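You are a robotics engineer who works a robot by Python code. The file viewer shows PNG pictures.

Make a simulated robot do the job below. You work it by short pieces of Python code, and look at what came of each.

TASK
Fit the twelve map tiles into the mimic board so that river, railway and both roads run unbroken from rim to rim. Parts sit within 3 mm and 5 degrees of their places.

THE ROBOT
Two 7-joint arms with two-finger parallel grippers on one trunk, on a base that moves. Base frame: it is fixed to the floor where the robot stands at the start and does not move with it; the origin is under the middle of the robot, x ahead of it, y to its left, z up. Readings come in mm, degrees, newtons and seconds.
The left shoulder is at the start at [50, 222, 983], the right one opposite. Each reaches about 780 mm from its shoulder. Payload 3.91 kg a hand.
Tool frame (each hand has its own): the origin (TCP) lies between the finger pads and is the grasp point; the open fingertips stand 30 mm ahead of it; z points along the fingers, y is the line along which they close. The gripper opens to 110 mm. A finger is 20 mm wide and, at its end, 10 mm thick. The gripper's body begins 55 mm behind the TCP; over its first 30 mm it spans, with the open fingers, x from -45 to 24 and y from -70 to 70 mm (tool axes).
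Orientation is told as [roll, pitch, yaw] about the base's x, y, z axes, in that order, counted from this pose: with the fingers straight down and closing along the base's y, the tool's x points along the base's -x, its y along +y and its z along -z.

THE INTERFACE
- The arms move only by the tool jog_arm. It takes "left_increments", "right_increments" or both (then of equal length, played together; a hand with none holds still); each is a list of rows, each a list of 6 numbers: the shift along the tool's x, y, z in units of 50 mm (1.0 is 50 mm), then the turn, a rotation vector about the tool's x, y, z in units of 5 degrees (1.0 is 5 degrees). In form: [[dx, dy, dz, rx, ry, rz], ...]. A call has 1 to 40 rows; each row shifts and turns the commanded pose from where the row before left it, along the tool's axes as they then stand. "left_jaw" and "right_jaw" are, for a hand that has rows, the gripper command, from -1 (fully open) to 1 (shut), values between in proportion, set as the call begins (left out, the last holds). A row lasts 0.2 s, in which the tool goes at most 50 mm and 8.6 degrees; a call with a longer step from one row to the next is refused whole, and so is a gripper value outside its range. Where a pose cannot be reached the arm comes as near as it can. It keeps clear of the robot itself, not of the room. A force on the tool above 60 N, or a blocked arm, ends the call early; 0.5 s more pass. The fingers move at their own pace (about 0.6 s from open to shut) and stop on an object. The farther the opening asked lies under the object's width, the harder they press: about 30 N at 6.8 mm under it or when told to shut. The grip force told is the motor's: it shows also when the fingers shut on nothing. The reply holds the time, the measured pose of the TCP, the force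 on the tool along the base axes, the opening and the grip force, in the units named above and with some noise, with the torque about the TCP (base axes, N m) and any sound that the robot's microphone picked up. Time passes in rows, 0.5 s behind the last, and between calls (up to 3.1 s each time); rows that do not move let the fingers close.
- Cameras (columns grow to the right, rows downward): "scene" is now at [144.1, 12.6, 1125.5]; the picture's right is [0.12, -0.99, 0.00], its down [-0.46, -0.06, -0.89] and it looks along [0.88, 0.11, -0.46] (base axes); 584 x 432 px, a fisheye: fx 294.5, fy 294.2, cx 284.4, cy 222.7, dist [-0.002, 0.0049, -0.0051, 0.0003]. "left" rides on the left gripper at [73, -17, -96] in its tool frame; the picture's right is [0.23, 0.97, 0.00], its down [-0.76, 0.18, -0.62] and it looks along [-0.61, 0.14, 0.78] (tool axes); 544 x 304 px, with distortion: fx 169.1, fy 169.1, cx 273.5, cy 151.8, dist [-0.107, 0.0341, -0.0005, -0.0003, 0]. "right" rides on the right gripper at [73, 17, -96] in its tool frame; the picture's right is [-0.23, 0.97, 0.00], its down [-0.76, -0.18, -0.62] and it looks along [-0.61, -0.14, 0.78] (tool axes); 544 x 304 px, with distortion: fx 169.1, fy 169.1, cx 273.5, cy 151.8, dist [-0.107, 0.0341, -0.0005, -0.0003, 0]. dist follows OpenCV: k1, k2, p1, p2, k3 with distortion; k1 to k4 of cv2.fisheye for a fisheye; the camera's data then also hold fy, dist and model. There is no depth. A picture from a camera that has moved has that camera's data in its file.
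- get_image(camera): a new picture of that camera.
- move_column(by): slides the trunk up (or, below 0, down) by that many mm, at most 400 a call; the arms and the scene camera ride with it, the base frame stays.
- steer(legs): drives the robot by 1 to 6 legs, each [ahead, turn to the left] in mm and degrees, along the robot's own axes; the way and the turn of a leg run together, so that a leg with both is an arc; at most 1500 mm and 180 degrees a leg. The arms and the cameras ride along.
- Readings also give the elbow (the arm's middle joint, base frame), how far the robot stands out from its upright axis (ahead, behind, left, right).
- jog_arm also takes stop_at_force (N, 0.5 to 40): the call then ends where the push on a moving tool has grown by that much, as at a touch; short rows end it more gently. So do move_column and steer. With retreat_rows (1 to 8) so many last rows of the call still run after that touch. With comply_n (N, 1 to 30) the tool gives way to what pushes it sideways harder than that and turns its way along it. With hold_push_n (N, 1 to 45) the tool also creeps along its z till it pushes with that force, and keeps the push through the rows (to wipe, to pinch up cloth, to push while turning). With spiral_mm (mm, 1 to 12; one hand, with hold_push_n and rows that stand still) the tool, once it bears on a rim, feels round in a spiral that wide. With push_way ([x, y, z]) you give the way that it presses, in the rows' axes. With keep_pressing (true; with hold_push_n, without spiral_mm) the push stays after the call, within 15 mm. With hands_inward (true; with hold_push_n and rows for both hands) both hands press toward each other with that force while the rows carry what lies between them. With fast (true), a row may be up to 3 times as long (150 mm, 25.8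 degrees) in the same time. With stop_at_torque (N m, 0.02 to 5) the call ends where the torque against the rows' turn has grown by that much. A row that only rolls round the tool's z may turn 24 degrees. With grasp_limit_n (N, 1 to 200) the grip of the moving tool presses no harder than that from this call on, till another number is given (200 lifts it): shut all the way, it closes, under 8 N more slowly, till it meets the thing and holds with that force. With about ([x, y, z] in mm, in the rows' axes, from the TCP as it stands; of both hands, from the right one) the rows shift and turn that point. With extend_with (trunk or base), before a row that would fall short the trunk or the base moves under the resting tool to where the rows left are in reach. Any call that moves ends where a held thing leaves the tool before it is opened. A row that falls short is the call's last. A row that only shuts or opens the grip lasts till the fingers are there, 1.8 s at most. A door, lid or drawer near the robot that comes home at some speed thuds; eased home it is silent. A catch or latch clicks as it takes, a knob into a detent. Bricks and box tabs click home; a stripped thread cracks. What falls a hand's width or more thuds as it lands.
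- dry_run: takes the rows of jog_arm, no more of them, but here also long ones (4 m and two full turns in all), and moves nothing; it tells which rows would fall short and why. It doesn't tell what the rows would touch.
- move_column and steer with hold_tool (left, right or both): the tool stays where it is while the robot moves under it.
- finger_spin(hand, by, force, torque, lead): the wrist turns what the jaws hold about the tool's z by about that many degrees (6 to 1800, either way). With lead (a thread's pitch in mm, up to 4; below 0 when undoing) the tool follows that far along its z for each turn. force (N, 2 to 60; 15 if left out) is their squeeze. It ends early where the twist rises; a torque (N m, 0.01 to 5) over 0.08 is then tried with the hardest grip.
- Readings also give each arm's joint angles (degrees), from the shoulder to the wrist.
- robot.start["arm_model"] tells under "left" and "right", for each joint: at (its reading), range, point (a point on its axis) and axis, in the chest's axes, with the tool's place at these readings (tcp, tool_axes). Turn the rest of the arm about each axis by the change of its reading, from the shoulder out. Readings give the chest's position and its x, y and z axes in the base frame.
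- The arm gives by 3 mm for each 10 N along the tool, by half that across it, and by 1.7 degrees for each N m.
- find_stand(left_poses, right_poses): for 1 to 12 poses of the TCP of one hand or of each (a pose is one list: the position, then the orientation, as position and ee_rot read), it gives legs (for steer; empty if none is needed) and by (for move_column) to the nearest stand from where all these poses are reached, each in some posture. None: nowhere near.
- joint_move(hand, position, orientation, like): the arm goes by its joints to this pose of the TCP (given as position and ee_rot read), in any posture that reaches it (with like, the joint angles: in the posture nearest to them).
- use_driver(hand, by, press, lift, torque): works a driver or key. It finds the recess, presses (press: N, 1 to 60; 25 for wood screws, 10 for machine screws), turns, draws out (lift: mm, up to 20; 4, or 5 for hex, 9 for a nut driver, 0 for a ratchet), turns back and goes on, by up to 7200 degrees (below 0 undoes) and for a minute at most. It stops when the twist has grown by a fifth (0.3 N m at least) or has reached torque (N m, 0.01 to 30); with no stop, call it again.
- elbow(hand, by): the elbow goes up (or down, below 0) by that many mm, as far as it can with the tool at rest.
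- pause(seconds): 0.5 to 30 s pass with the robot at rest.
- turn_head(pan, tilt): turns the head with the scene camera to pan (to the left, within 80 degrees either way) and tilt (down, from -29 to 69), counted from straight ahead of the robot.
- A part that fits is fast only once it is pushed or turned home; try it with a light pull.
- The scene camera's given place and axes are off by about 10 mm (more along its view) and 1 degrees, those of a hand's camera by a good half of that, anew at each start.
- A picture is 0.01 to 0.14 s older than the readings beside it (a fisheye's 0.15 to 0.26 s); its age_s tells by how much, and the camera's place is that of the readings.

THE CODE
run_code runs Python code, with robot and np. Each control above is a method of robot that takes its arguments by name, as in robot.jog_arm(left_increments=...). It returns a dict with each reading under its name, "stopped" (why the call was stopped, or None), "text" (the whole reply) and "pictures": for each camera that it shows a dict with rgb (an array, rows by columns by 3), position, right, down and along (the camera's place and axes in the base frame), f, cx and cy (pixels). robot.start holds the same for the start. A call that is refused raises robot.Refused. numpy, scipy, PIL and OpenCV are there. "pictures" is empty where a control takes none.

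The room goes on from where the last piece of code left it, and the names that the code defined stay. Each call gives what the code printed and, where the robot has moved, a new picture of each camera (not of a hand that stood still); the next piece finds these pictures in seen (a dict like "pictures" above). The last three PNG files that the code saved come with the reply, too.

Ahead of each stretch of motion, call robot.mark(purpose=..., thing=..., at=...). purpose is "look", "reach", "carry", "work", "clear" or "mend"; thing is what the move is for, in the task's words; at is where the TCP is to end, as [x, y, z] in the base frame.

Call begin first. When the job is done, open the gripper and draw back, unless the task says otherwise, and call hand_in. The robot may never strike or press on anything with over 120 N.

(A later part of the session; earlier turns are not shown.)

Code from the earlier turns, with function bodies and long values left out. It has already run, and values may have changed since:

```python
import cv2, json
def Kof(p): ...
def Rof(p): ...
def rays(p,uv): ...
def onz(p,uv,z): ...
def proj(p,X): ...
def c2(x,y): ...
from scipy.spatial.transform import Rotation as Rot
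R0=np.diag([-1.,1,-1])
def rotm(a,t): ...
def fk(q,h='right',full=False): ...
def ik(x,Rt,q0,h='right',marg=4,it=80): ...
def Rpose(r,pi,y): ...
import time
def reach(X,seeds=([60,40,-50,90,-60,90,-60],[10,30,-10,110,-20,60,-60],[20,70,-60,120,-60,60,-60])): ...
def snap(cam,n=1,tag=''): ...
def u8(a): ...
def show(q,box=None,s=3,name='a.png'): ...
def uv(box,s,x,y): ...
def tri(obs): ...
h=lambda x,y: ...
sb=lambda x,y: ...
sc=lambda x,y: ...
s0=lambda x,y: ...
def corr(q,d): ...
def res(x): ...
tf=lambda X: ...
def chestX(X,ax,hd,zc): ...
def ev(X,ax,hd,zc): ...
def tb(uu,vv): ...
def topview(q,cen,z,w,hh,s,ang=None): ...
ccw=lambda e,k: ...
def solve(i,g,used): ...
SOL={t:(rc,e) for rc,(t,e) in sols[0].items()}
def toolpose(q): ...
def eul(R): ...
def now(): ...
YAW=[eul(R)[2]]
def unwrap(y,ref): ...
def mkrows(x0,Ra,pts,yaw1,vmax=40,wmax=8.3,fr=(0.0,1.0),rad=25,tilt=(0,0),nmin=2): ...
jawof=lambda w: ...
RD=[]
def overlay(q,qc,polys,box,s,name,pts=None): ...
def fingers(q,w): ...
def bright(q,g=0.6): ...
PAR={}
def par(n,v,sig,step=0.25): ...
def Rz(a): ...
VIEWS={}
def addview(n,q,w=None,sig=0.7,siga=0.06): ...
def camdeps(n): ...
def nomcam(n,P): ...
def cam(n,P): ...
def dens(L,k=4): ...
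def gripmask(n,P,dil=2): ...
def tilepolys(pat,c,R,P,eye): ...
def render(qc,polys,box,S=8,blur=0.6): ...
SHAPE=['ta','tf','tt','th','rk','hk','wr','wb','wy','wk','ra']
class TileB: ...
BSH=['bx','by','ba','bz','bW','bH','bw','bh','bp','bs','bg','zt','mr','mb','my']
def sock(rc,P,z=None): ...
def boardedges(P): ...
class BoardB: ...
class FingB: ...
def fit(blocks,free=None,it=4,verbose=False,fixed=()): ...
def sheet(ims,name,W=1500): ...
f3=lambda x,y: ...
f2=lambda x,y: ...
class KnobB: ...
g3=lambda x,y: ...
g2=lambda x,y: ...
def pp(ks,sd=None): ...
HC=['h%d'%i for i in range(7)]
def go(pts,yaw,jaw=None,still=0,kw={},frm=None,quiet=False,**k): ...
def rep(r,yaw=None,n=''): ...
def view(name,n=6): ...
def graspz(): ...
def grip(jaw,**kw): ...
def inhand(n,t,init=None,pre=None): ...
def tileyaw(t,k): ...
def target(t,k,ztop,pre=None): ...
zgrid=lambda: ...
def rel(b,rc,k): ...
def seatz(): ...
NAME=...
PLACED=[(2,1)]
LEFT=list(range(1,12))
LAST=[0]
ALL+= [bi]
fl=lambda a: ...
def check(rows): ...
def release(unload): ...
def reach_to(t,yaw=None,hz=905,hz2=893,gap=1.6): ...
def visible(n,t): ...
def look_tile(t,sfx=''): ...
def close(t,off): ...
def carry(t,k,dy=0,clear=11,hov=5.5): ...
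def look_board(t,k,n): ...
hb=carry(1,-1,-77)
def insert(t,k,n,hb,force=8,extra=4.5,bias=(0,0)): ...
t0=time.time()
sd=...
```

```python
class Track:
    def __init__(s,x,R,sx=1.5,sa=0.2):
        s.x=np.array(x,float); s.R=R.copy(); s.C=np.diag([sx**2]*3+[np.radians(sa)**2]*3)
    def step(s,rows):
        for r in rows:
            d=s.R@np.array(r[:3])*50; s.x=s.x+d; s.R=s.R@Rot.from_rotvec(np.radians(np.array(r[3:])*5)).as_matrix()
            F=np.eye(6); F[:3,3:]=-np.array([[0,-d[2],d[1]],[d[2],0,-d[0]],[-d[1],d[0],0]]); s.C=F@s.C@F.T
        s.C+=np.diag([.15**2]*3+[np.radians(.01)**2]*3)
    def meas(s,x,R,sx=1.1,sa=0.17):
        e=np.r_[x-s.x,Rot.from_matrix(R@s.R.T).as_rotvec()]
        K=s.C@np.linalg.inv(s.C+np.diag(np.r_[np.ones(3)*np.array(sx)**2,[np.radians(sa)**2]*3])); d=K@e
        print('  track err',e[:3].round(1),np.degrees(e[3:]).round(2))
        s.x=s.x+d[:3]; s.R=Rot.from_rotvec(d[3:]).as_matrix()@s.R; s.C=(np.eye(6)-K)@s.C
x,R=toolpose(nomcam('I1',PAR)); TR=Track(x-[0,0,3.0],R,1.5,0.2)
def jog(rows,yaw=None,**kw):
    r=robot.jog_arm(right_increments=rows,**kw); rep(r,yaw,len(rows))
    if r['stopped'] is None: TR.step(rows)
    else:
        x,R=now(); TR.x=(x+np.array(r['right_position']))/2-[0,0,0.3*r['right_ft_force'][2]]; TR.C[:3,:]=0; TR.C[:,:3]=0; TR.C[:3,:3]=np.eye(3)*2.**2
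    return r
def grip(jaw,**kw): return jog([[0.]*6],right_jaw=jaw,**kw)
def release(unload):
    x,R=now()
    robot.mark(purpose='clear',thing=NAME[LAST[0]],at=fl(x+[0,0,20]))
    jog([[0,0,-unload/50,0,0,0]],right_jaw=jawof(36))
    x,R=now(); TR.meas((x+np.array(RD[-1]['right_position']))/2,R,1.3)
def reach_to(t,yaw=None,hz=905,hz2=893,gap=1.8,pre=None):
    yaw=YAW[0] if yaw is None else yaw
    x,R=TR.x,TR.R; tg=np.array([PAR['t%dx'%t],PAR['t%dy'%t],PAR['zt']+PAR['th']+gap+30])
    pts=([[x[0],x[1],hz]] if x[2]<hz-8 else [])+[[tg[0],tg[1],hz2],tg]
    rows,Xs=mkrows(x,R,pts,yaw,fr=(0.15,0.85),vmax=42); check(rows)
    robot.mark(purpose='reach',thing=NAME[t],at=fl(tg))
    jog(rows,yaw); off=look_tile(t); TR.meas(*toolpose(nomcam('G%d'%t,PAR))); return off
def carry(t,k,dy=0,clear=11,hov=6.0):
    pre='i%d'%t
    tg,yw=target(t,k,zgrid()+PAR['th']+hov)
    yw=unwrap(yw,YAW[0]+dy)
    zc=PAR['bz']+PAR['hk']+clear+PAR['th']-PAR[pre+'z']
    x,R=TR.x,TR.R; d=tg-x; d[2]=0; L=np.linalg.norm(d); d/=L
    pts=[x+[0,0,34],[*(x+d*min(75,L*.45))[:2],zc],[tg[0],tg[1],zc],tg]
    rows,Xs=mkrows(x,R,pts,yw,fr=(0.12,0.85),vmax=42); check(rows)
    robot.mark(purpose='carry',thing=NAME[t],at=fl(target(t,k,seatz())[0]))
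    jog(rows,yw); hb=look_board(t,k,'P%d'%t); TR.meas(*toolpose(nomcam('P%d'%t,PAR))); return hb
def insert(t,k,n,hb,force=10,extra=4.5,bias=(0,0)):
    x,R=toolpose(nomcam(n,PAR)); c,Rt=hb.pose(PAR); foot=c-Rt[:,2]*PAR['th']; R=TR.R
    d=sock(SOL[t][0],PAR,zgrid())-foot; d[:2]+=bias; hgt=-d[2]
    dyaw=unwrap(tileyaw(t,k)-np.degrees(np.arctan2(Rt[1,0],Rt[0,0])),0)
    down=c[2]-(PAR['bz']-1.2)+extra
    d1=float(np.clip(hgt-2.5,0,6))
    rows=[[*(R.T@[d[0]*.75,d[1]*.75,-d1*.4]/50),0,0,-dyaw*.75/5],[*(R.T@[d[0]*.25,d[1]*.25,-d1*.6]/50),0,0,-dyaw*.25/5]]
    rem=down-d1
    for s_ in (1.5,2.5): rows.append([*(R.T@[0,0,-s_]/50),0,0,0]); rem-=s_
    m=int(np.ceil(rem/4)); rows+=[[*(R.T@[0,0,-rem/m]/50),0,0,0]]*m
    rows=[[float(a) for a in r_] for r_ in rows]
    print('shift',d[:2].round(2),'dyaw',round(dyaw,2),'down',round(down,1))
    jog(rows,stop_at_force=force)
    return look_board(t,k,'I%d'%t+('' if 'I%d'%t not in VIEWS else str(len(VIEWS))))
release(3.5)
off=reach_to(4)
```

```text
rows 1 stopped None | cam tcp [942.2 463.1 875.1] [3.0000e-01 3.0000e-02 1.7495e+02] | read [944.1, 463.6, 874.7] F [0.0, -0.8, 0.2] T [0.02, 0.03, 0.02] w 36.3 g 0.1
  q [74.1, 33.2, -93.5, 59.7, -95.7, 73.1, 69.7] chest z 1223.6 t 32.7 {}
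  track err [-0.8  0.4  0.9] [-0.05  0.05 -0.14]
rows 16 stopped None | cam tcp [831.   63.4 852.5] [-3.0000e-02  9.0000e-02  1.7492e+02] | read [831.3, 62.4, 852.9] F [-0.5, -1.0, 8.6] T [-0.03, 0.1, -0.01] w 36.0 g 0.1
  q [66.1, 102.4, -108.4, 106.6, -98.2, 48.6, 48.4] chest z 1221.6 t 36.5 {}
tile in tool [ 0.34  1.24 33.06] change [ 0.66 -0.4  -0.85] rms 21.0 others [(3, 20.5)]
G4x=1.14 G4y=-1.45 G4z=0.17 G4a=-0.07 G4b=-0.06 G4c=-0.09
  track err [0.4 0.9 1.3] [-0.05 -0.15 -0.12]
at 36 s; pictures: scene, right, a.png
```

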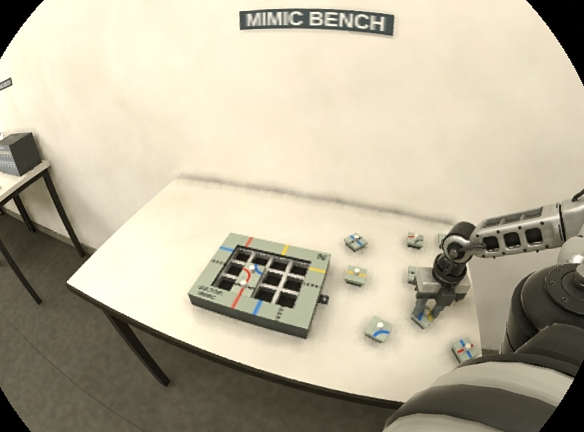

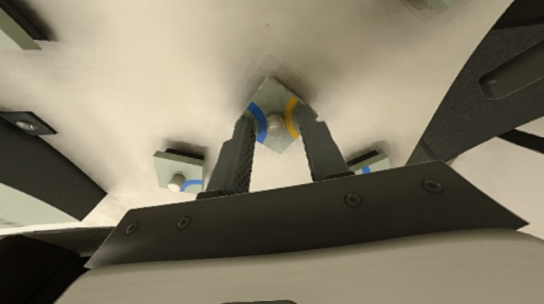

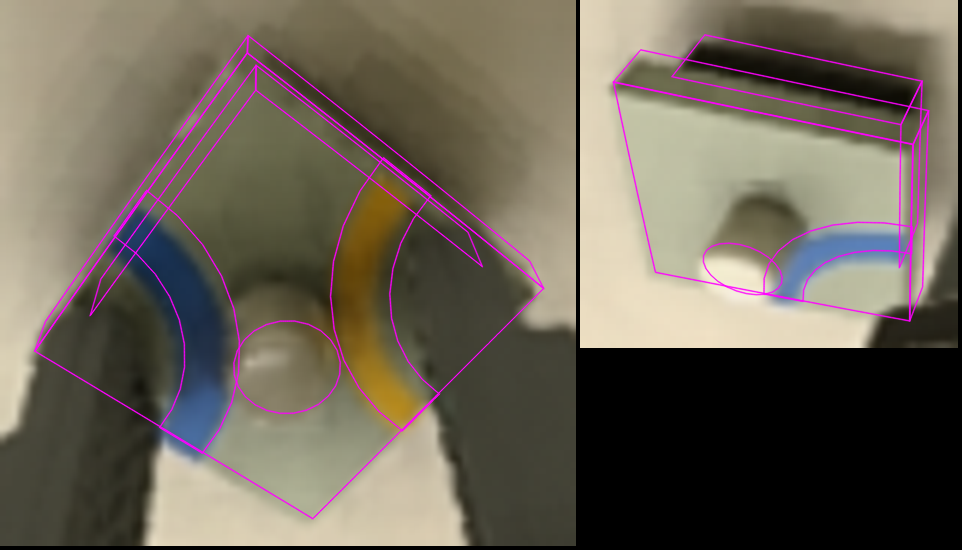

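```python
class TileS(TileB):
    def design(s,P):
        qc,pl=s.polys(P); cov=render(qc,pl,s.box,blur=s.blur)[s.m]; x,y=s.xy.T
        A=cov*s.Sh
        return np.c_[A[:,s.labs],A[:,[12]]*np.c_[x,y],A[:,[13]]*np.c_[x,y]]
    def prep(s,P):
        q=VIEWS[s.n]; qc,pl=s.polys(P); w=proj(qc,np.concatenate([L for l,L in pl])); H,W=q['rgb'].shape[:2]
        s.box=np.int32([max(0,w[:,0].min()-5),max(0,w[:,1].min()-5),min(W,w[:,0].max()+6),min(H,w[:,1].max()+6)]); b=s.box
        s.blur=0.62
        cov=render(qc,pl,b,blur=s.blur); edge=(cov.max(2)<0.8).astype(np.uint8)
        free=gripmask(s.n,P)[b[1]:b[3],b[0]:b[2]]==0; I=q['rgb'][b[1]:b[3],b[0]:b[2]]; lum=I.mean(2)
        sg=max(1.5,(b[2]-b[0])/30)
        def field(m):
            m=np.float32(m&free)
            if m.sum()<3: return np.ones_like(lum)
            nu=cv2.GaussianBlur(lum*m,(0,0),sg)+1e-3*cv2.GaussianBlur(lum*m,(0,0),sg*4); de=cv2.GaussianBlur(m,(0,0),sg)+1e-3*cv2.GaussianBlur(m,(0,0),sg*4)
            mu=(lum*m).sum()/m.sum(); return (nu+1e-7*mu)/(de+1e-7)/mu
        er=lambda l:cv2.erode(np.uint8(cov[...,l]>0.9),np.ones((3,3),np.uint8),borderValue=1)>0
        St,Sb=field(er(6)),field(er(0))
        near=cv2.dilate(edge,cv2.getStructuringElement(cv2.MORPH_ELLIPSE,(5,5)))>0
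        s.m=near&free
        if getattr(s,'inner',False): s.m&=cov[...,0]<0.02
        Sh=np.ones(cov.shape,np.float32); Sh[...,0]=Sb; Sh[...,6:12]=St[...,None]; s.Sh=Sh[s.m]
        yy,xx=np.nonzero(s.m); s.xy=np.c_[xx/(b[2]-b[0])-.5,yy/(b[3]-b[1])-.5]
        s.labs=[l for l in range(14) if cov[s.m][:,l].sum()>1.0]; s.I=I[s.m]
        c=cov[s.m]; s.w0=1/(1+6*(c[:,11]+0.3*c[:,10])+3*c[:,12]+1.5*c[:,13]); s.w=s.w0.copy()
        for i in range(2):
            r=s.raw(P); s.w=s.w0/np.sqrt(1+(np.linalg.norm(r,axis=1)/18)**2)
        s.rms=np.sqrt((r**2).mean())
def freefit(n,t,init,it=6,pre='f'):
    for k,v_,sg,stp in zip('xyzapq',init,(5,5,5,5,.25,.25),(.25,.25,.25,.6,.6,.6)): par(pre+k,v_,sg,stp)
    b=TileS(n,t,'hand',pre); sd=fit([b],free=[pre+k for k in 'xyzapq'],it=it); print(n,end=' '); pp([pre+k for k in 'xyzapq'],sd); print('   rms',round(b.rms,1)); return b.draw(PAR,6)
ims=[freefit('G4',4,[0,1,-32,129,0,0]),freefit('G1b',1,[1,-1,-33,78,0,0]),freefit('C1',1,[1,0,-33,79,0,0]),freefit('G0',0,[1,-1,-33,0,0,0]),freefit('C0',0,[0,0,-33,0,0,0])]
sheet(ims,'a.png')
show(bright(VIEWS['G4']),(215,60,345,180),9,'b.png')
```

```text
G4 fx=0.63(0.14) fy=-0.01(0.06) fz=-32.70(0.27) fa=130.33(0.16) fp=-0.02(0.23) fq=0.22(0.22)
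   rms 9.8
G1b fx=0.79(0.12) fy=-0.94(0.05) fz=-32.38(0.22) fa=77.70(0.14) fp=-0.19(0.21) fq=0.42(0.18)
   rms 8.3
C1 fx=0.70(0.11) fy=-0.19(0.06) fz=-34.09(0.22) fa=79.54(0.17) fp=-0.05(0.23) fq=0.08(0.20)
   rms 8.2
G0 fx=0.54(0.13) fy=-1.38(0.07) fz=-31.89(0.25) fa=-0.10(0.13) fp=-0.09(0.22) fq=0.08(0.20)
   rms 17.4
C0 fx=0.43(0.15) fy=-0.38(0.07) fz=-33.23(0.35) fa=0.56(0.16) fp=0.04(0.23) fq=-0.03(0.22)
   rms 18.3
at 36 s; pictures: a.png, b.png
```

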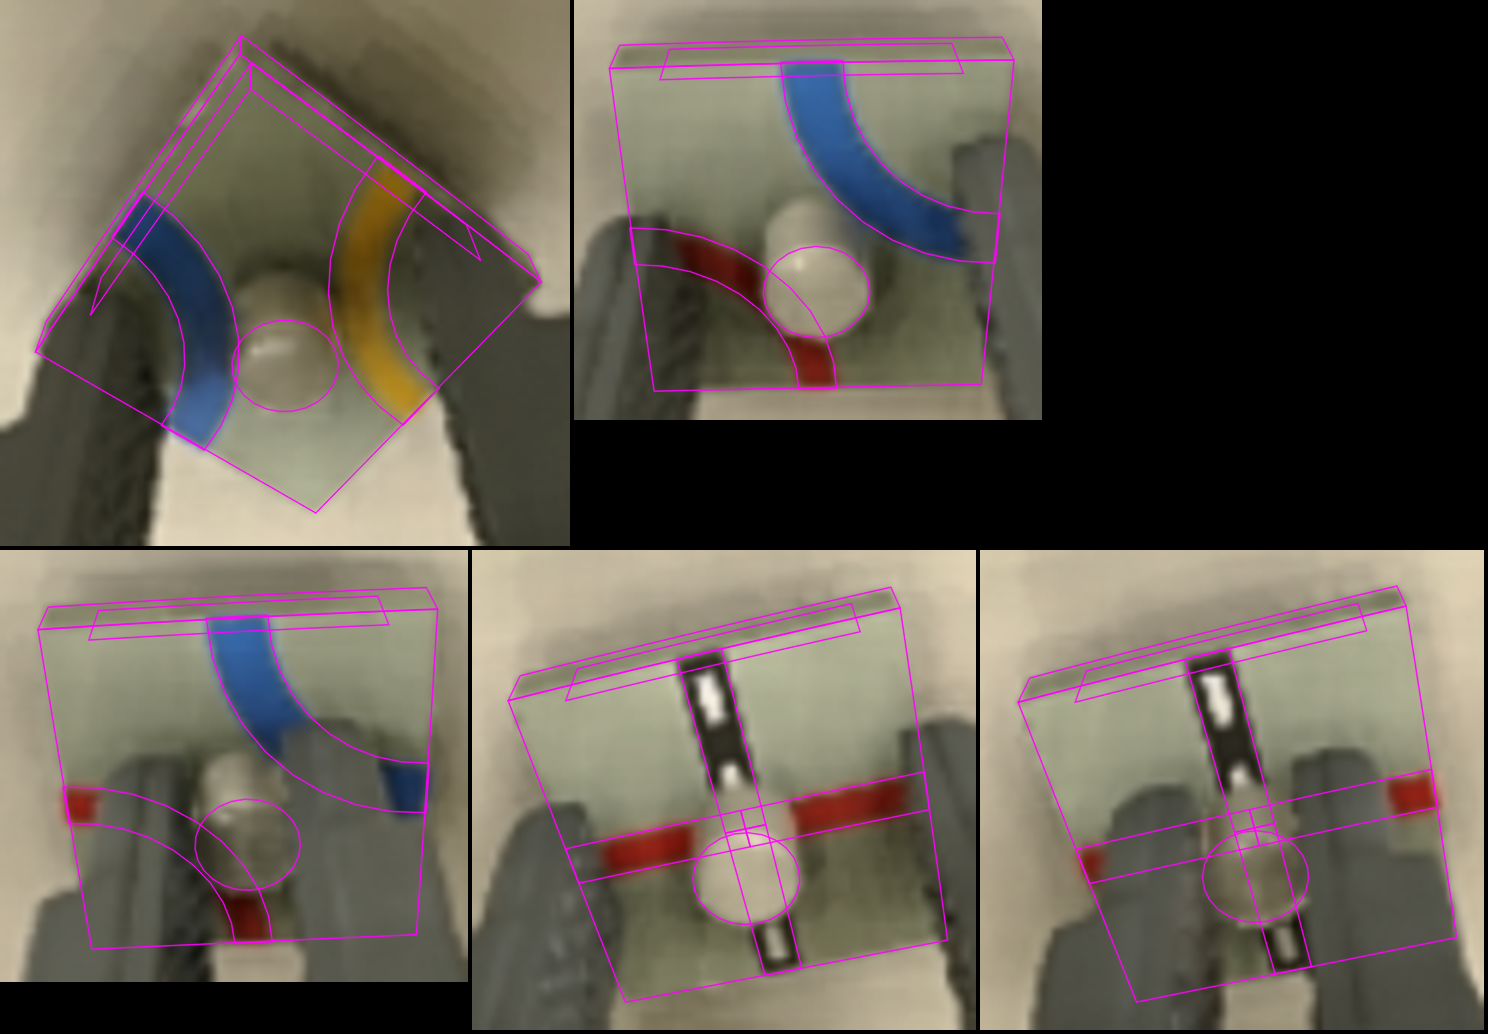

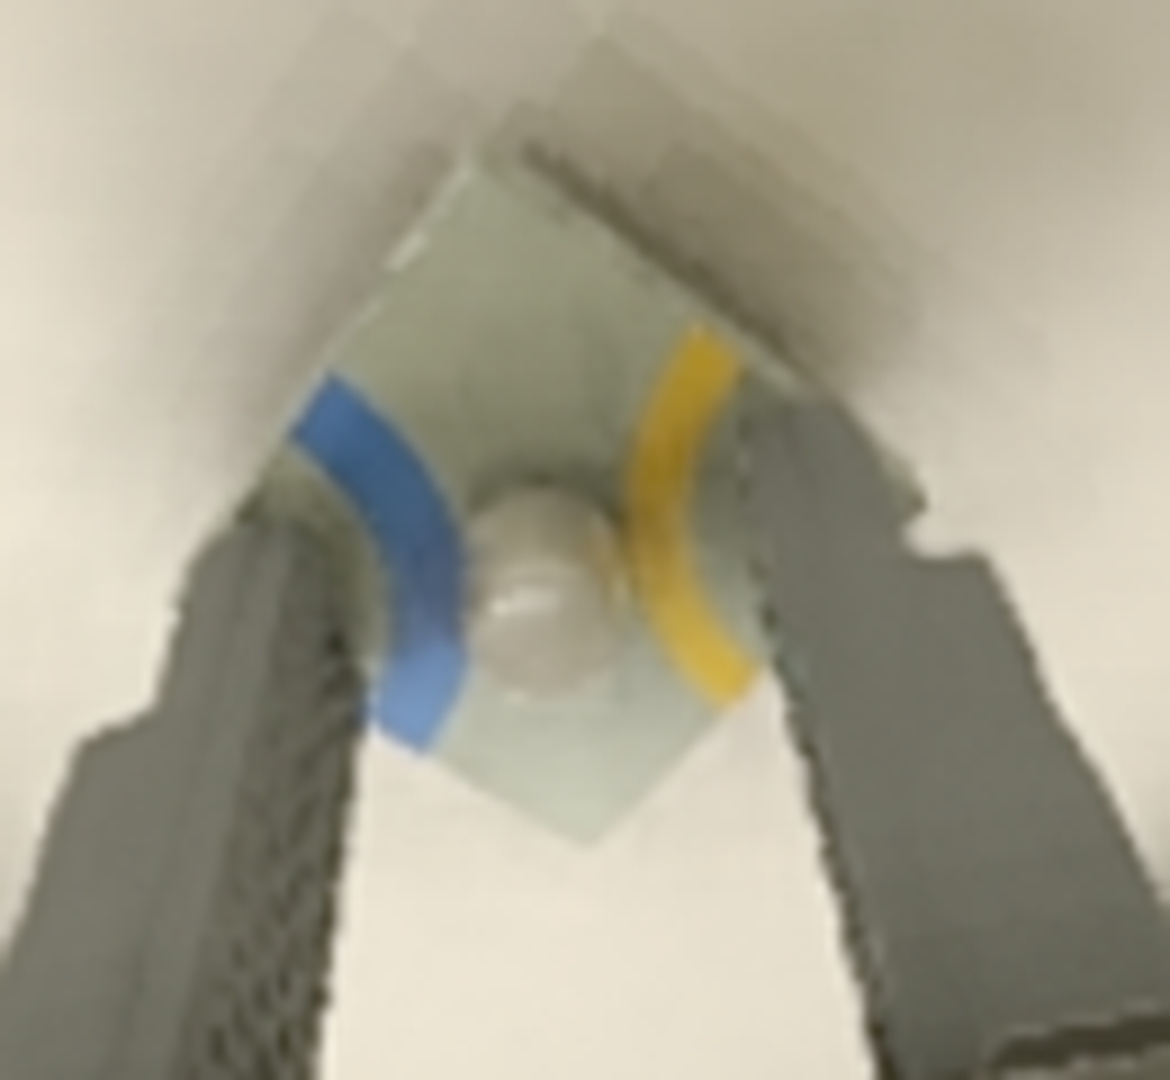

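```python
TIP=32.6
GZ={}
def look_tile(t,sfx=''):
    n='G%d'%t+sfx; q=view(n); x,R=toolpose(nomcam(n,PAR)); yw=eul(R)[2]; pre='g%d'%t
    c=np.array([PAR['t%dx'%t],PAR['t%dy'%t],PAR['zt']+PAR['th']]); o=(R@R0).T@(c-x)
    tilt=Rot.from_matrix((R@R0).T@Rz(yw)).as_rotvec(degrees=True)
    init=[*o,unwrap(PAR['t%da'%t]-yw,0),tilt[0],tilt[1]]
    for k,v_,sg,stp in zip('xyzapq',init,(4,4,2,5,.15,.15),(.25,.25,.25,.6,.6,.6)): par(pre+k,v_,sg,stp)
    b=TileS(n,t,'hand',pre); sd=fit([b],free=[pre+k for k in 'xyzapq'],it=7)
    g=np.array([PAR[pre+k] for k in 'xyzapq']); print('tile in hand frame',g.round(2),'vs expected',(g[:4]-init[:4]).round(2),'rms',round(b.rms,1))
    GZ[t]=b.draw(PAR,7); sheet([GZ[t]],'a.png')
    xv=c-(R@R0)@g[:3]
    return g,(x+xv+np.array(RD[-1]['right_position']))/3,R
def close(t,g):
    r=grip(1.0); n='C%d'%t; q=view(n); pre='i%d'%t
    for k,v_,sg,stp in zip('xyzapq',[g[0],-0.3,g[2],g[3],g[4],g[5]],(.6,.6,.08,4,.12,.12),(.25,.25,.25,.6,.6,.6)): par(pre+k,v_,sg,stp)
    b=TileS(n,t,'hand',pre)
    sd=fit([b],free=[pre+k for k in 'xyzapq'],it=6); pp([pre+k for k in 'xyzapq'],sd); print('turned by',round(PAR[pre+'a']-g[3],2),'rms',round(b.rms,1))
    assert 11<r['right_gripper_width']<13.5
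    LEFT.remove(t); LAST[0]=t
    sheet([GZ[t],b.draw(PAR,7)],'b.png'); return b
def reach_to(t,yaw=None,hz=906,hz2=895,gap=2.2):
    yaw=YAW[0] if yaw is None else yaw
    x,R=TR.x,TR.R; tg=np.array([PAR['t%dx'%t],PAR['t%dy'%t],PAR['zt']+PAR['th']+gap+TIP])
    pts=([[x[0],x[1],hz]] if x[2]<hz-8 else [])+[[tg[0],tg[1],hz2],tg]
    rows,Xs=mkrows(x,R,pts,yaw,fr=(0.15,0.85),vmax=42); check(rows)
    robot.mark(purpose='reach',thing=NAME[t],at=fl(tg))
    r=jog(rows,yaw); g,xm,Rm_=look_tile(t)
    TR.meas(xm-[0,0,0.35*max(0,r['right_ft_force'][2]-1)],Rm_); return g
r=jog([[0,0,-4/50,0,0,0]])
g,xm,Rm_=look_tile(4,'b'); TR.C[2,2]+=2; TR.meas(xm,Rm_)
if abs(r['right_ft_force'][2])<2: b=close(4,g)
```

```text
rows 1 stopped None | cam tcp [831.   62.1 853.6] [6.0000e-02 1.2000e-01 1.7489e+02] | read [831.7, 63.1, 853.0] F [-0.3, 0.1, 0.7] T [-0.02, 0.02, -0.01] w 36.0 g 0.1
  q [66.1, 102.6, -108.1, 106.9, -98.3, 48.9, 48.4] chest z 1221.1 t 37.1 {}
tile in hand frame [-4.4000e-01  3.5000e-01 -3.2070e+01  1.2967e+02 -1.4000e-01 -1.0000e-01] vs expected [ 1.16 -0.91  2.07  0.35] rms 11.6
  track err [-0.3  0.6 -3.3] [-0.02 -0.06 -0.03]
rows 1 stopped None | cam tcp [830.9  62.1 853.6] [6.0000e-02 1.3000e-01 1.7488e+02] | read [831.6, 63.1, 853.1] F [0.2, 0.5, -0.5] T [-0.01, -0.02, 0.01] w 12.3 g 30.5
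  q [66.1, 102.7, -108.1, 106.9, -98.3, 48.8, 48.4] chest z 1221.2 t 37.7 {'left_mean force': [0.04, -0.04, 0.2], 'right_mean force': [0.04, 0.02, -0.18]}
i4x=0.28(0.07) i4y=-0.23(0.05) i4z=-32.15(0.08) i4a=130.02(0.14) i4p=-0.17(0.12) i4q=-0.08(0.12)
turned by 0.35 rms 8.7
at 38 s; pictures: scene, right, a.png, b.png
```

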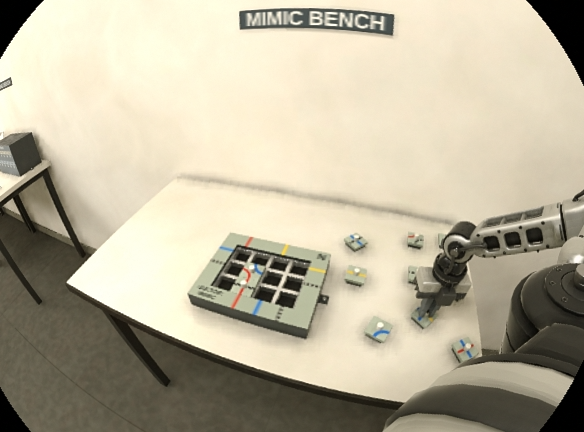

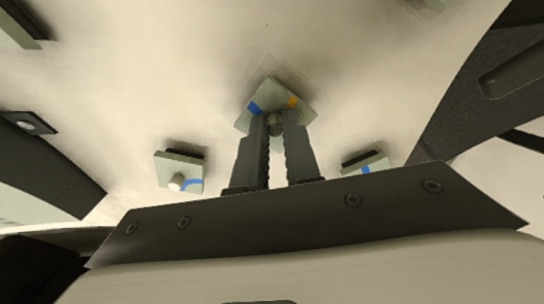

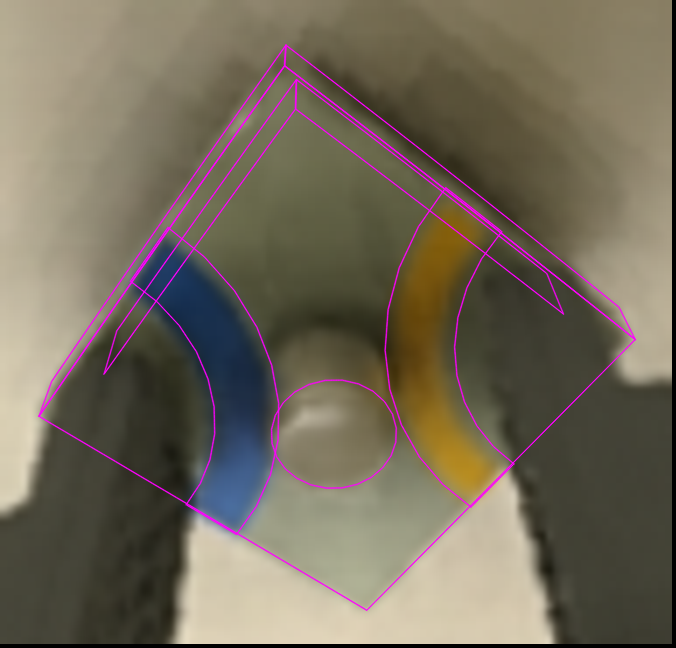

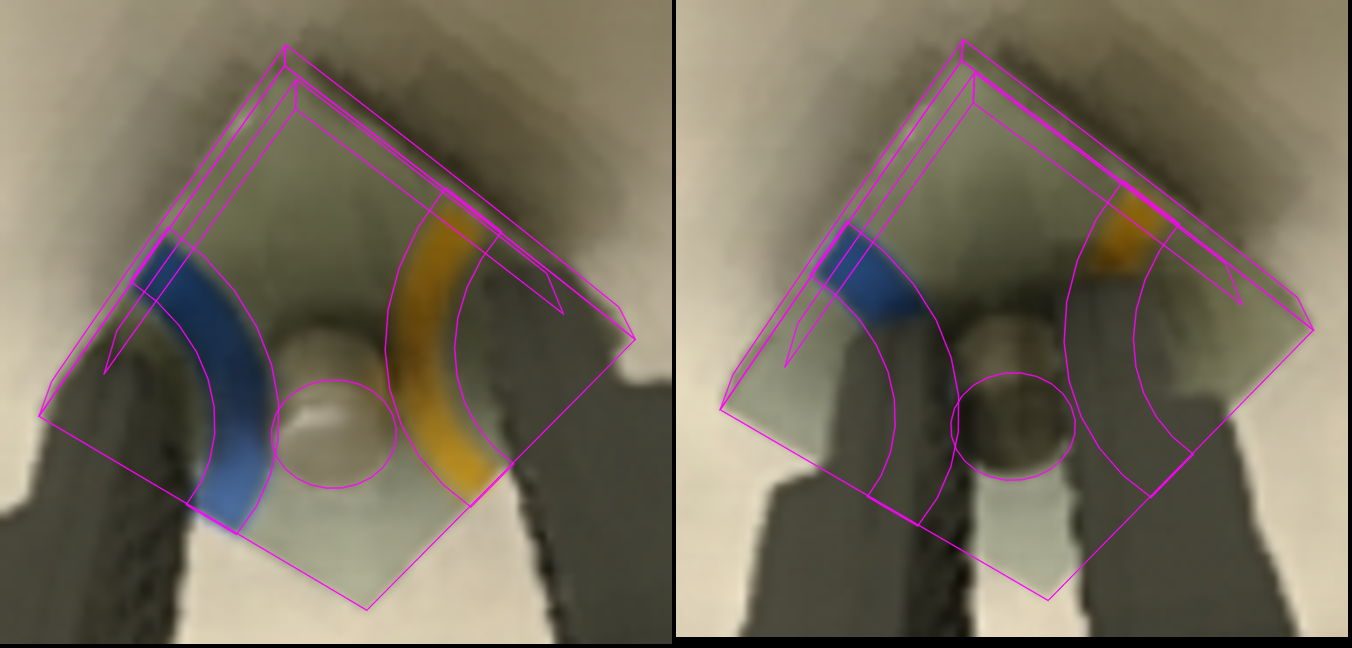

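```python
par('wy',5.6,.1)
def fkpos(r):
    x,R=fk(r['right_joint angles']); return np.array(r['chest axes']).T@x+r['chest position']
ZTOP=820.3
def zread(): return (now()[0][2]+RD[-1]['right_position'][2]+fkpos(RD[-1])[2])/3
sheet([freefit('G4b',4,[0,0,-33,130,0,0],it=10)],'a.png'); zv=PAR['fz']
freefit('G4',4,[0,0,-33,130,0,0],it=10); freefit('C4',4,[0,0,-33,130,0,0],it=10)
print('readings',zread()-ZTOP)
zz=(zv-(zread()-ZTOP))/2; par('i4z',zz,.05)
b=TileS('C4',4,'hand','i4'); sd=fit([b],free=['i4'+k for k in 'xyzapq'],it=6); pp(['i4'+k for k in 'xyzapq'],sd)
hb=carry(4,0,40)
```

```text
G4b fx=0.72(0.10) fy=-0.31(0.05) fz=-33.62(0.19) fa=130.56(0.13) fp=-0.03(0.23) fq=0.17(0.20)
   rms 9.6
G4 fx=0.76(0.11) fy=-0.10(0.05) fz=-32.98(0.23) fa=130.50(0.14) fp=-0.04(0.21) fq=0.11(0.21)
   rms 9.4
C4 fx=0.73(0.10) fy=-0.39(0.06) fz=-33.44(0.20) fa=130.02(0.13) fp=-0.12(0.22) fq=0.12(0.21)
   rms 7.8
readings 33.01324568355574
i4x=0.68(0.06) i4y=-0.38(0.05) i4z=-33.32(0.05) i4a=130.03(0.13) i4p=-0.17(0.12) i4q=-0.07(0.11)
rows 14 stopped None | cam tcp [930.9 414.2 890.9] [ 5.0000e-02  1.0000e-02 -1.4579e+02] | read [932.3, 415.2, 892.5] F [0.4, -0.5, -0.1] T [0.01, 0.03, -0.02] w 12.3 g 30.4
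  q [74.4, 45.1, -92.1, 75.3, -97.6, 74.5, 34.1] chest z 1221.5 t 40.9 {}
P4x=0.78 P4y=-0.41 P4z=0.47 P4a=-0.00 P4b=0.01 P4c=0.04
edges 283 rms 0.15
foot vs socket (u,v,above grid) [ 0.36 -0.62  5.71] top [ 0.41 -0.63 17.21] rpy [ 0.03  0.14 -0.31]
  track err [ 0.2 -0.7 -0.3] [-0.04 -0.03 -0.31]
at 41 s; pictures: scene, right, a.png
```

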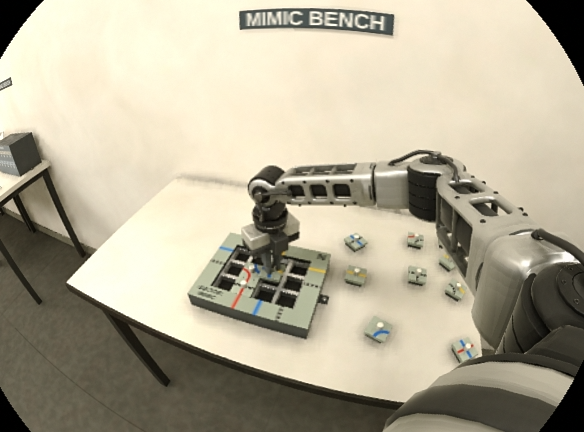

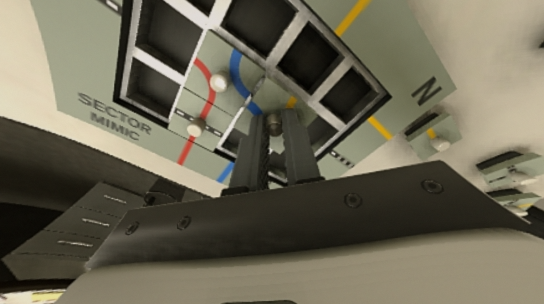

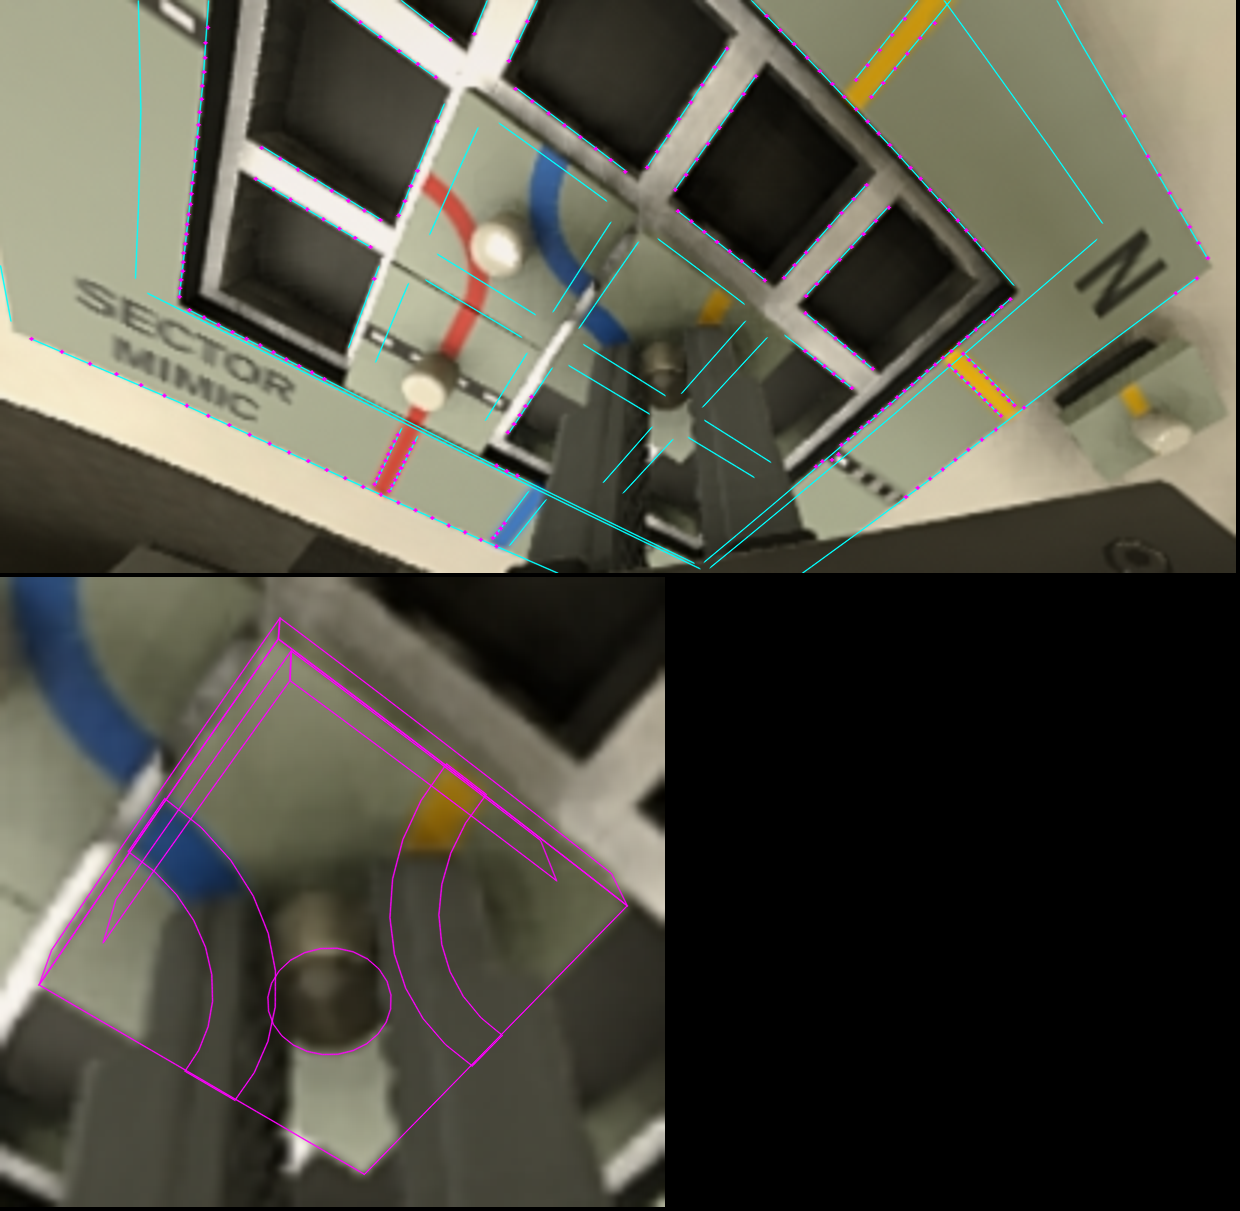

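```python
hi=insert(4,0,'P4',hb)
```

```text
shift [-0.18  0.69] dyaw 0.31 down 22.9
rows 8 stopped None | cam tcp [932.5 413.4 873.9] [ 0.000e+00  1.000e-02 -1.452e+02] | read [930.4, 415.8, 873.1] F [-1.7, -1.7, 5.9] T [-0.02, 0.07, 0.04] w 12.3 g 30.7
  q [73.1, 43.6, -94.0, 72.9, -97.5, 71.5, 33.0] chest z 1224.4 t 42.8 {}
I4x=-1.08 I4y=0.97 I4z=-0.82 I4a=0.01 I4b=0.02 I4c=-0.06
edges 268 rms 0.21
foot vs socket (u,v,above grid) [ -0.27   0.05 -12.56] top [-0.2   0.03 -1.05] rpy [0.07 0.19 0.18]
at 43 s; pictures: scene, right, a.png
```

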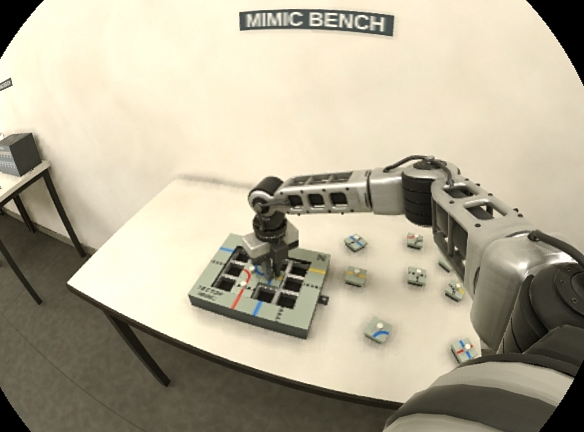

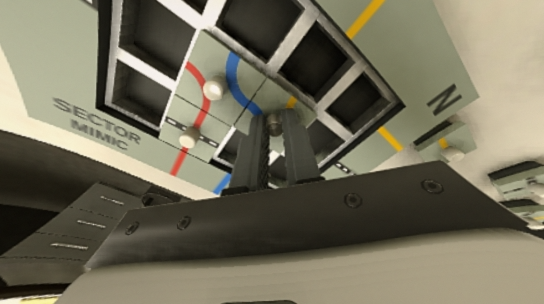

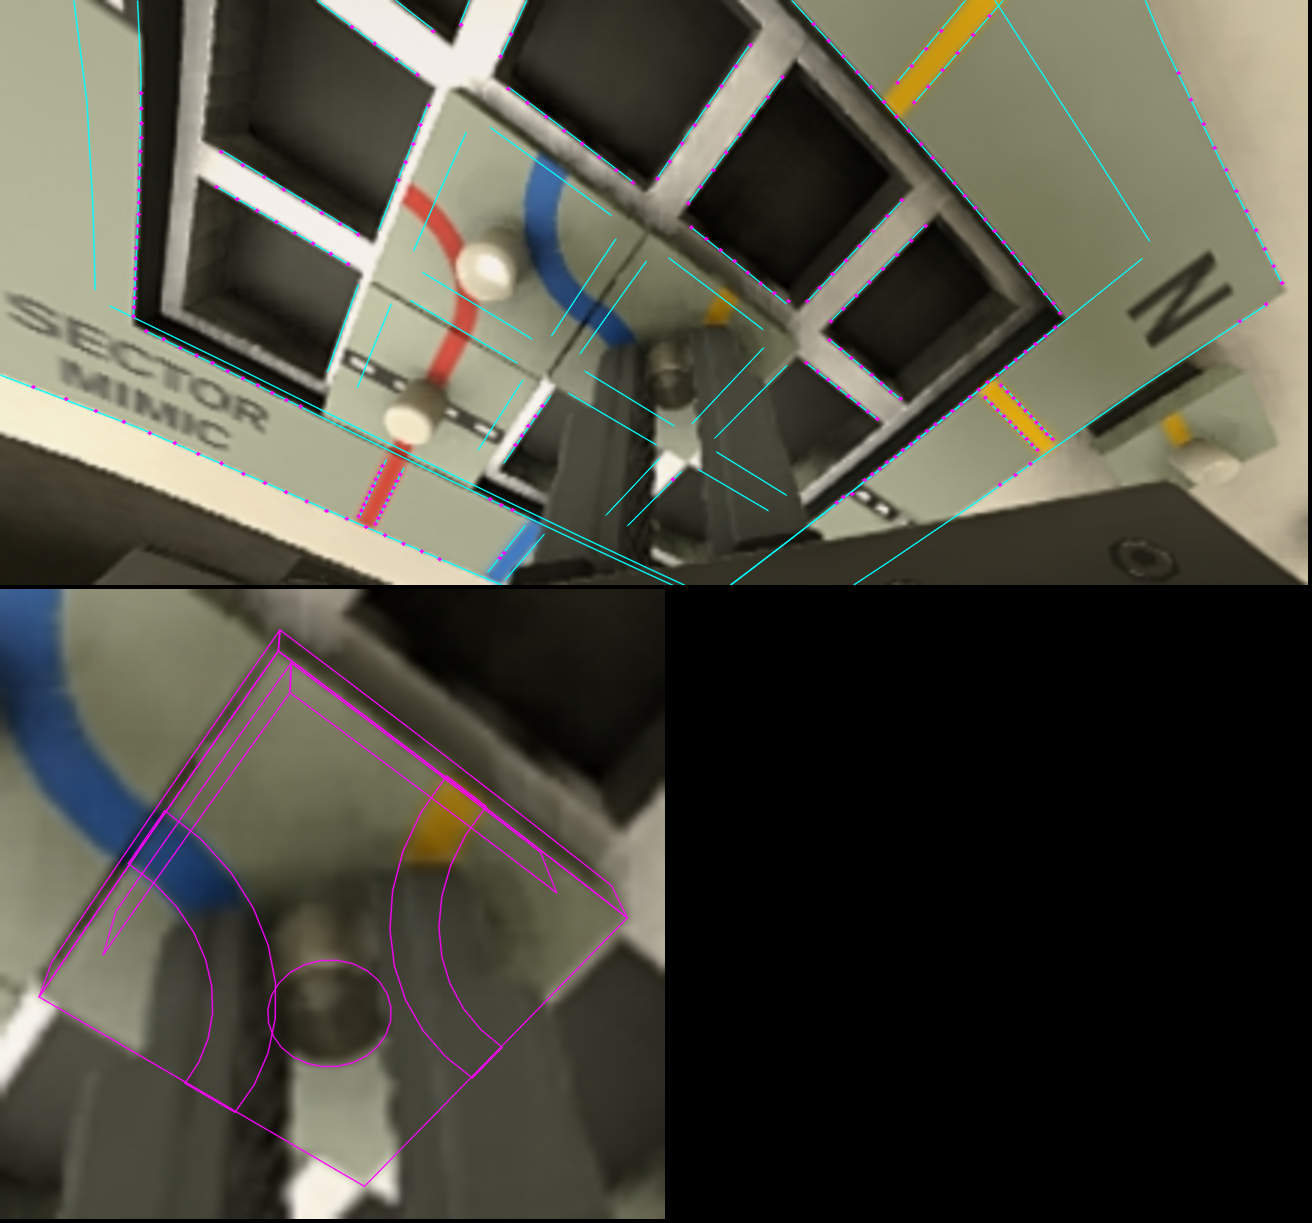

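```python
def close(t,g):
    zr=-(zread()-ZTOP); print('depth by readings',round(zr,2),'by picture',round(g[2],2)); zz=0.6*g[2]+0.4*zr+0.1
    r=grip(1.0); n='C%d'%t; q=view(n); pre='i%d'%t
    for k,v_,sg,stp in zip('xyzapq',[g[0],-0.3,zz,g[3],g[4],g[5]],(.8,.6,.08,4,.12,.12),(.25,.25,.25,.6,.6,.6)): par(pre+k,v_,sg,stp)
    b=TileS(n,t,'hand',pre)
    sd=fit([b],free=[pre+k for k in 'xyzapq'],it=8); pp([pre+k for k in 'xyzapq'],sd); print('turned by',round(PAR[pre+'a']-g[3],2),'rms',round(b.rms,1))
    assert 11<r['right_gripper_width']<13.5
    LEFT.remove(t); LAST[0]=t
    sheet([GZ[t],b.draw(PAR,7)],'b.png'); return b
def okgrasp(g): return abs(g[0])<3.5 and abs(g[1])<3.5 and -37<g[2]<-31 and RD[-1]['right_ft_force'][2]<2.5
def done(t,unload=5.5): PLACED.append(SOL[t][0]); release(unload)
done(4)
g=reach_to(3)
if okgrasp(g): b=close(3,g)
```

```text
rows 1 stopped None | cam tcp [930.2 414.6 876.5] [ 7.0000e-02  8.0000e-02 -1.4528e+02] | read [930.1, 415.4, 875.8] F [-0.3, 0.3, 0.1] T [-0.02, 0.02, -0.01] w 36.3 g 0.1
  q [73.3, 43.9, -93.9, 73.4, -97.5, 71.8, 33.3] chest z 1224.6 t 43.6 {}
  track err [-1.4  0.1  2. ] [-0.  -0.1 -0.1]
rows 11 stopped None | cam tcp [801.8 177.3 855.8] [-6.0000e-02 -8.0000e-02 -1.4524e+02] | read [802.5, 177.9, 854.0] F [0.3, -0.4, -0.1] T [-0.04, 0.02, 0.02] w 36.3 g 0.0
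  q [60.6, 90.3, -100.3, 118.2, -111.3, 55.6, 36.6] chest z 1224.6 t 46.1 {}
tile in hand frame [ 2.0000e-01 -1.1900e+00 -3.4490e+01  1.0913e+02 -2.0000e-02  1.1000e-01] vs expected [ 1.92 -0.71  1.82 -1.63] rms 12.5
  track err [-0.2 -1.   0.3] [0.01 0.1  0.04]
depth by readings -34.38 by picture -34.49
rows 1 stopped None | cam tcp [801.9 177.2 854.8] [ 6.0000e-02  2.0000e-02 -1.4528e+02] | read [802.3, 177.8, 854.1] F [1.0, -0.4, 0.1] T [0.05, 0.0, 0.0] w 11.8 g 29.7
  q [60.6, 90.3, -100.3, 118.1, -111.2, 55.7, 36.5] chest z 1224.6 t 46.7 {'left_mean force': [-0.04, -0.23, -0.02], 'right_mean force': [0.13, 0.04, -0.26]}
i3x=0.73(0.09) i3y=-0.32(0.06) i3z=-34.36(0.08) i3a=110.63(0.20) i3p=-0.01(0.12) i3q=0.09(0.12)
turned by 1.49 rms 8.8
at 47 s; pictures: scene, right, a.png, b.png
```

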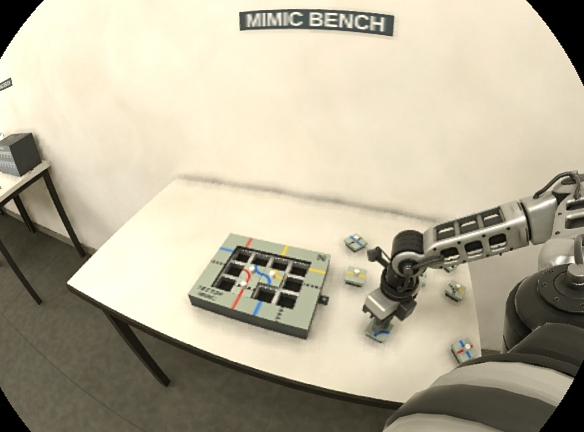

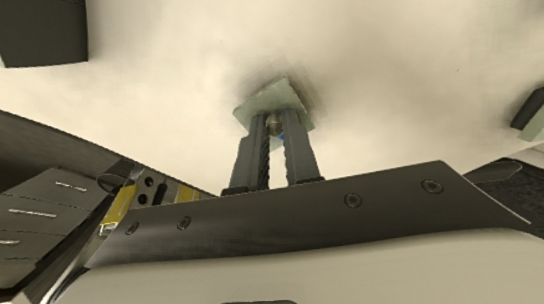

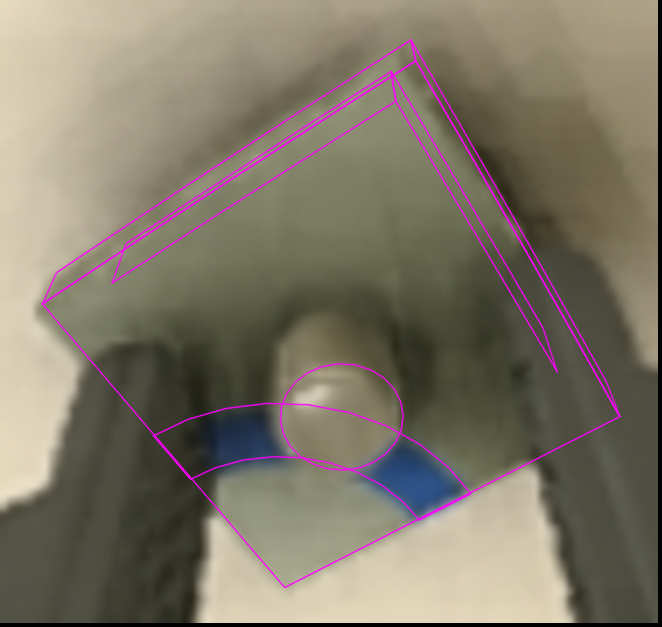

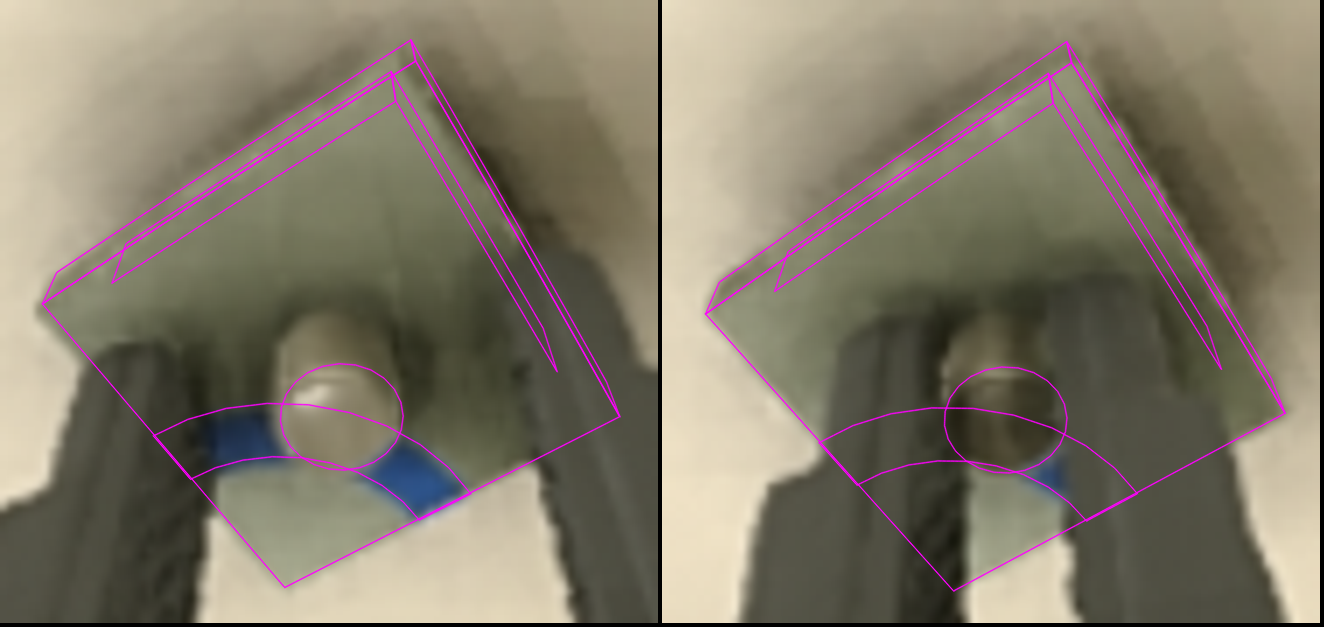

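```python
ims=[freefit('G3',3,[0.7,-1.8,-34,110.6,0,0],it=12),freefit('C3',3,[0.7,-.3,-34,110.6,0,0],it=12)]
sheet(ims,'c.png')
hb=carry(3,-1,-71)
```

```text
G3 fx=0.45(0.14) fy=-2.01(0.08) fz=-34.15(0.22) fa=109.90(0.20) fp=-0.01(0.21) fq=0.29(0.21)
   rms 9.9
C3 fx=0.70(0.13) fy=-0.34(0.06) fz=-34.25(0.31) fa=110.63(0.23) fp=0.09(0.23) fq=-0.04(0.23)
   rms 8.8
rows 14 stopped None | cam tcp [994.2 447.8 893.9] [3.0000e-02 9.0000e-02 1.4404e+02] | read [993.7, 447.1, 894.0] F [0.5, 0.6, 0.3] T [0.03, 0.03, 0.03] w 11.8 g 29.7
  q [74.7, 30.3, -88.7, 45.2, -95.0, 76.1, 88.0] chest z 1224.6 t 50.0 {}
P3x=-0.79 P3y=-0.83 P3z=-0.52 P3a=0.03 P3b=0.00 P3c=0.04
edges 261 rms 0.18
foot vs socket (u,v,above grid) [ 1.24 -1.32  6.71] top [ 1.18 -1.3  18.21] rpy [-0.06 -0.15  0.11]
  track err [ 0.8 -1.5  0.7] [-0.05 -0.05  0.11]
at 50 s; pictures: scene, right, c.png, a.png
```

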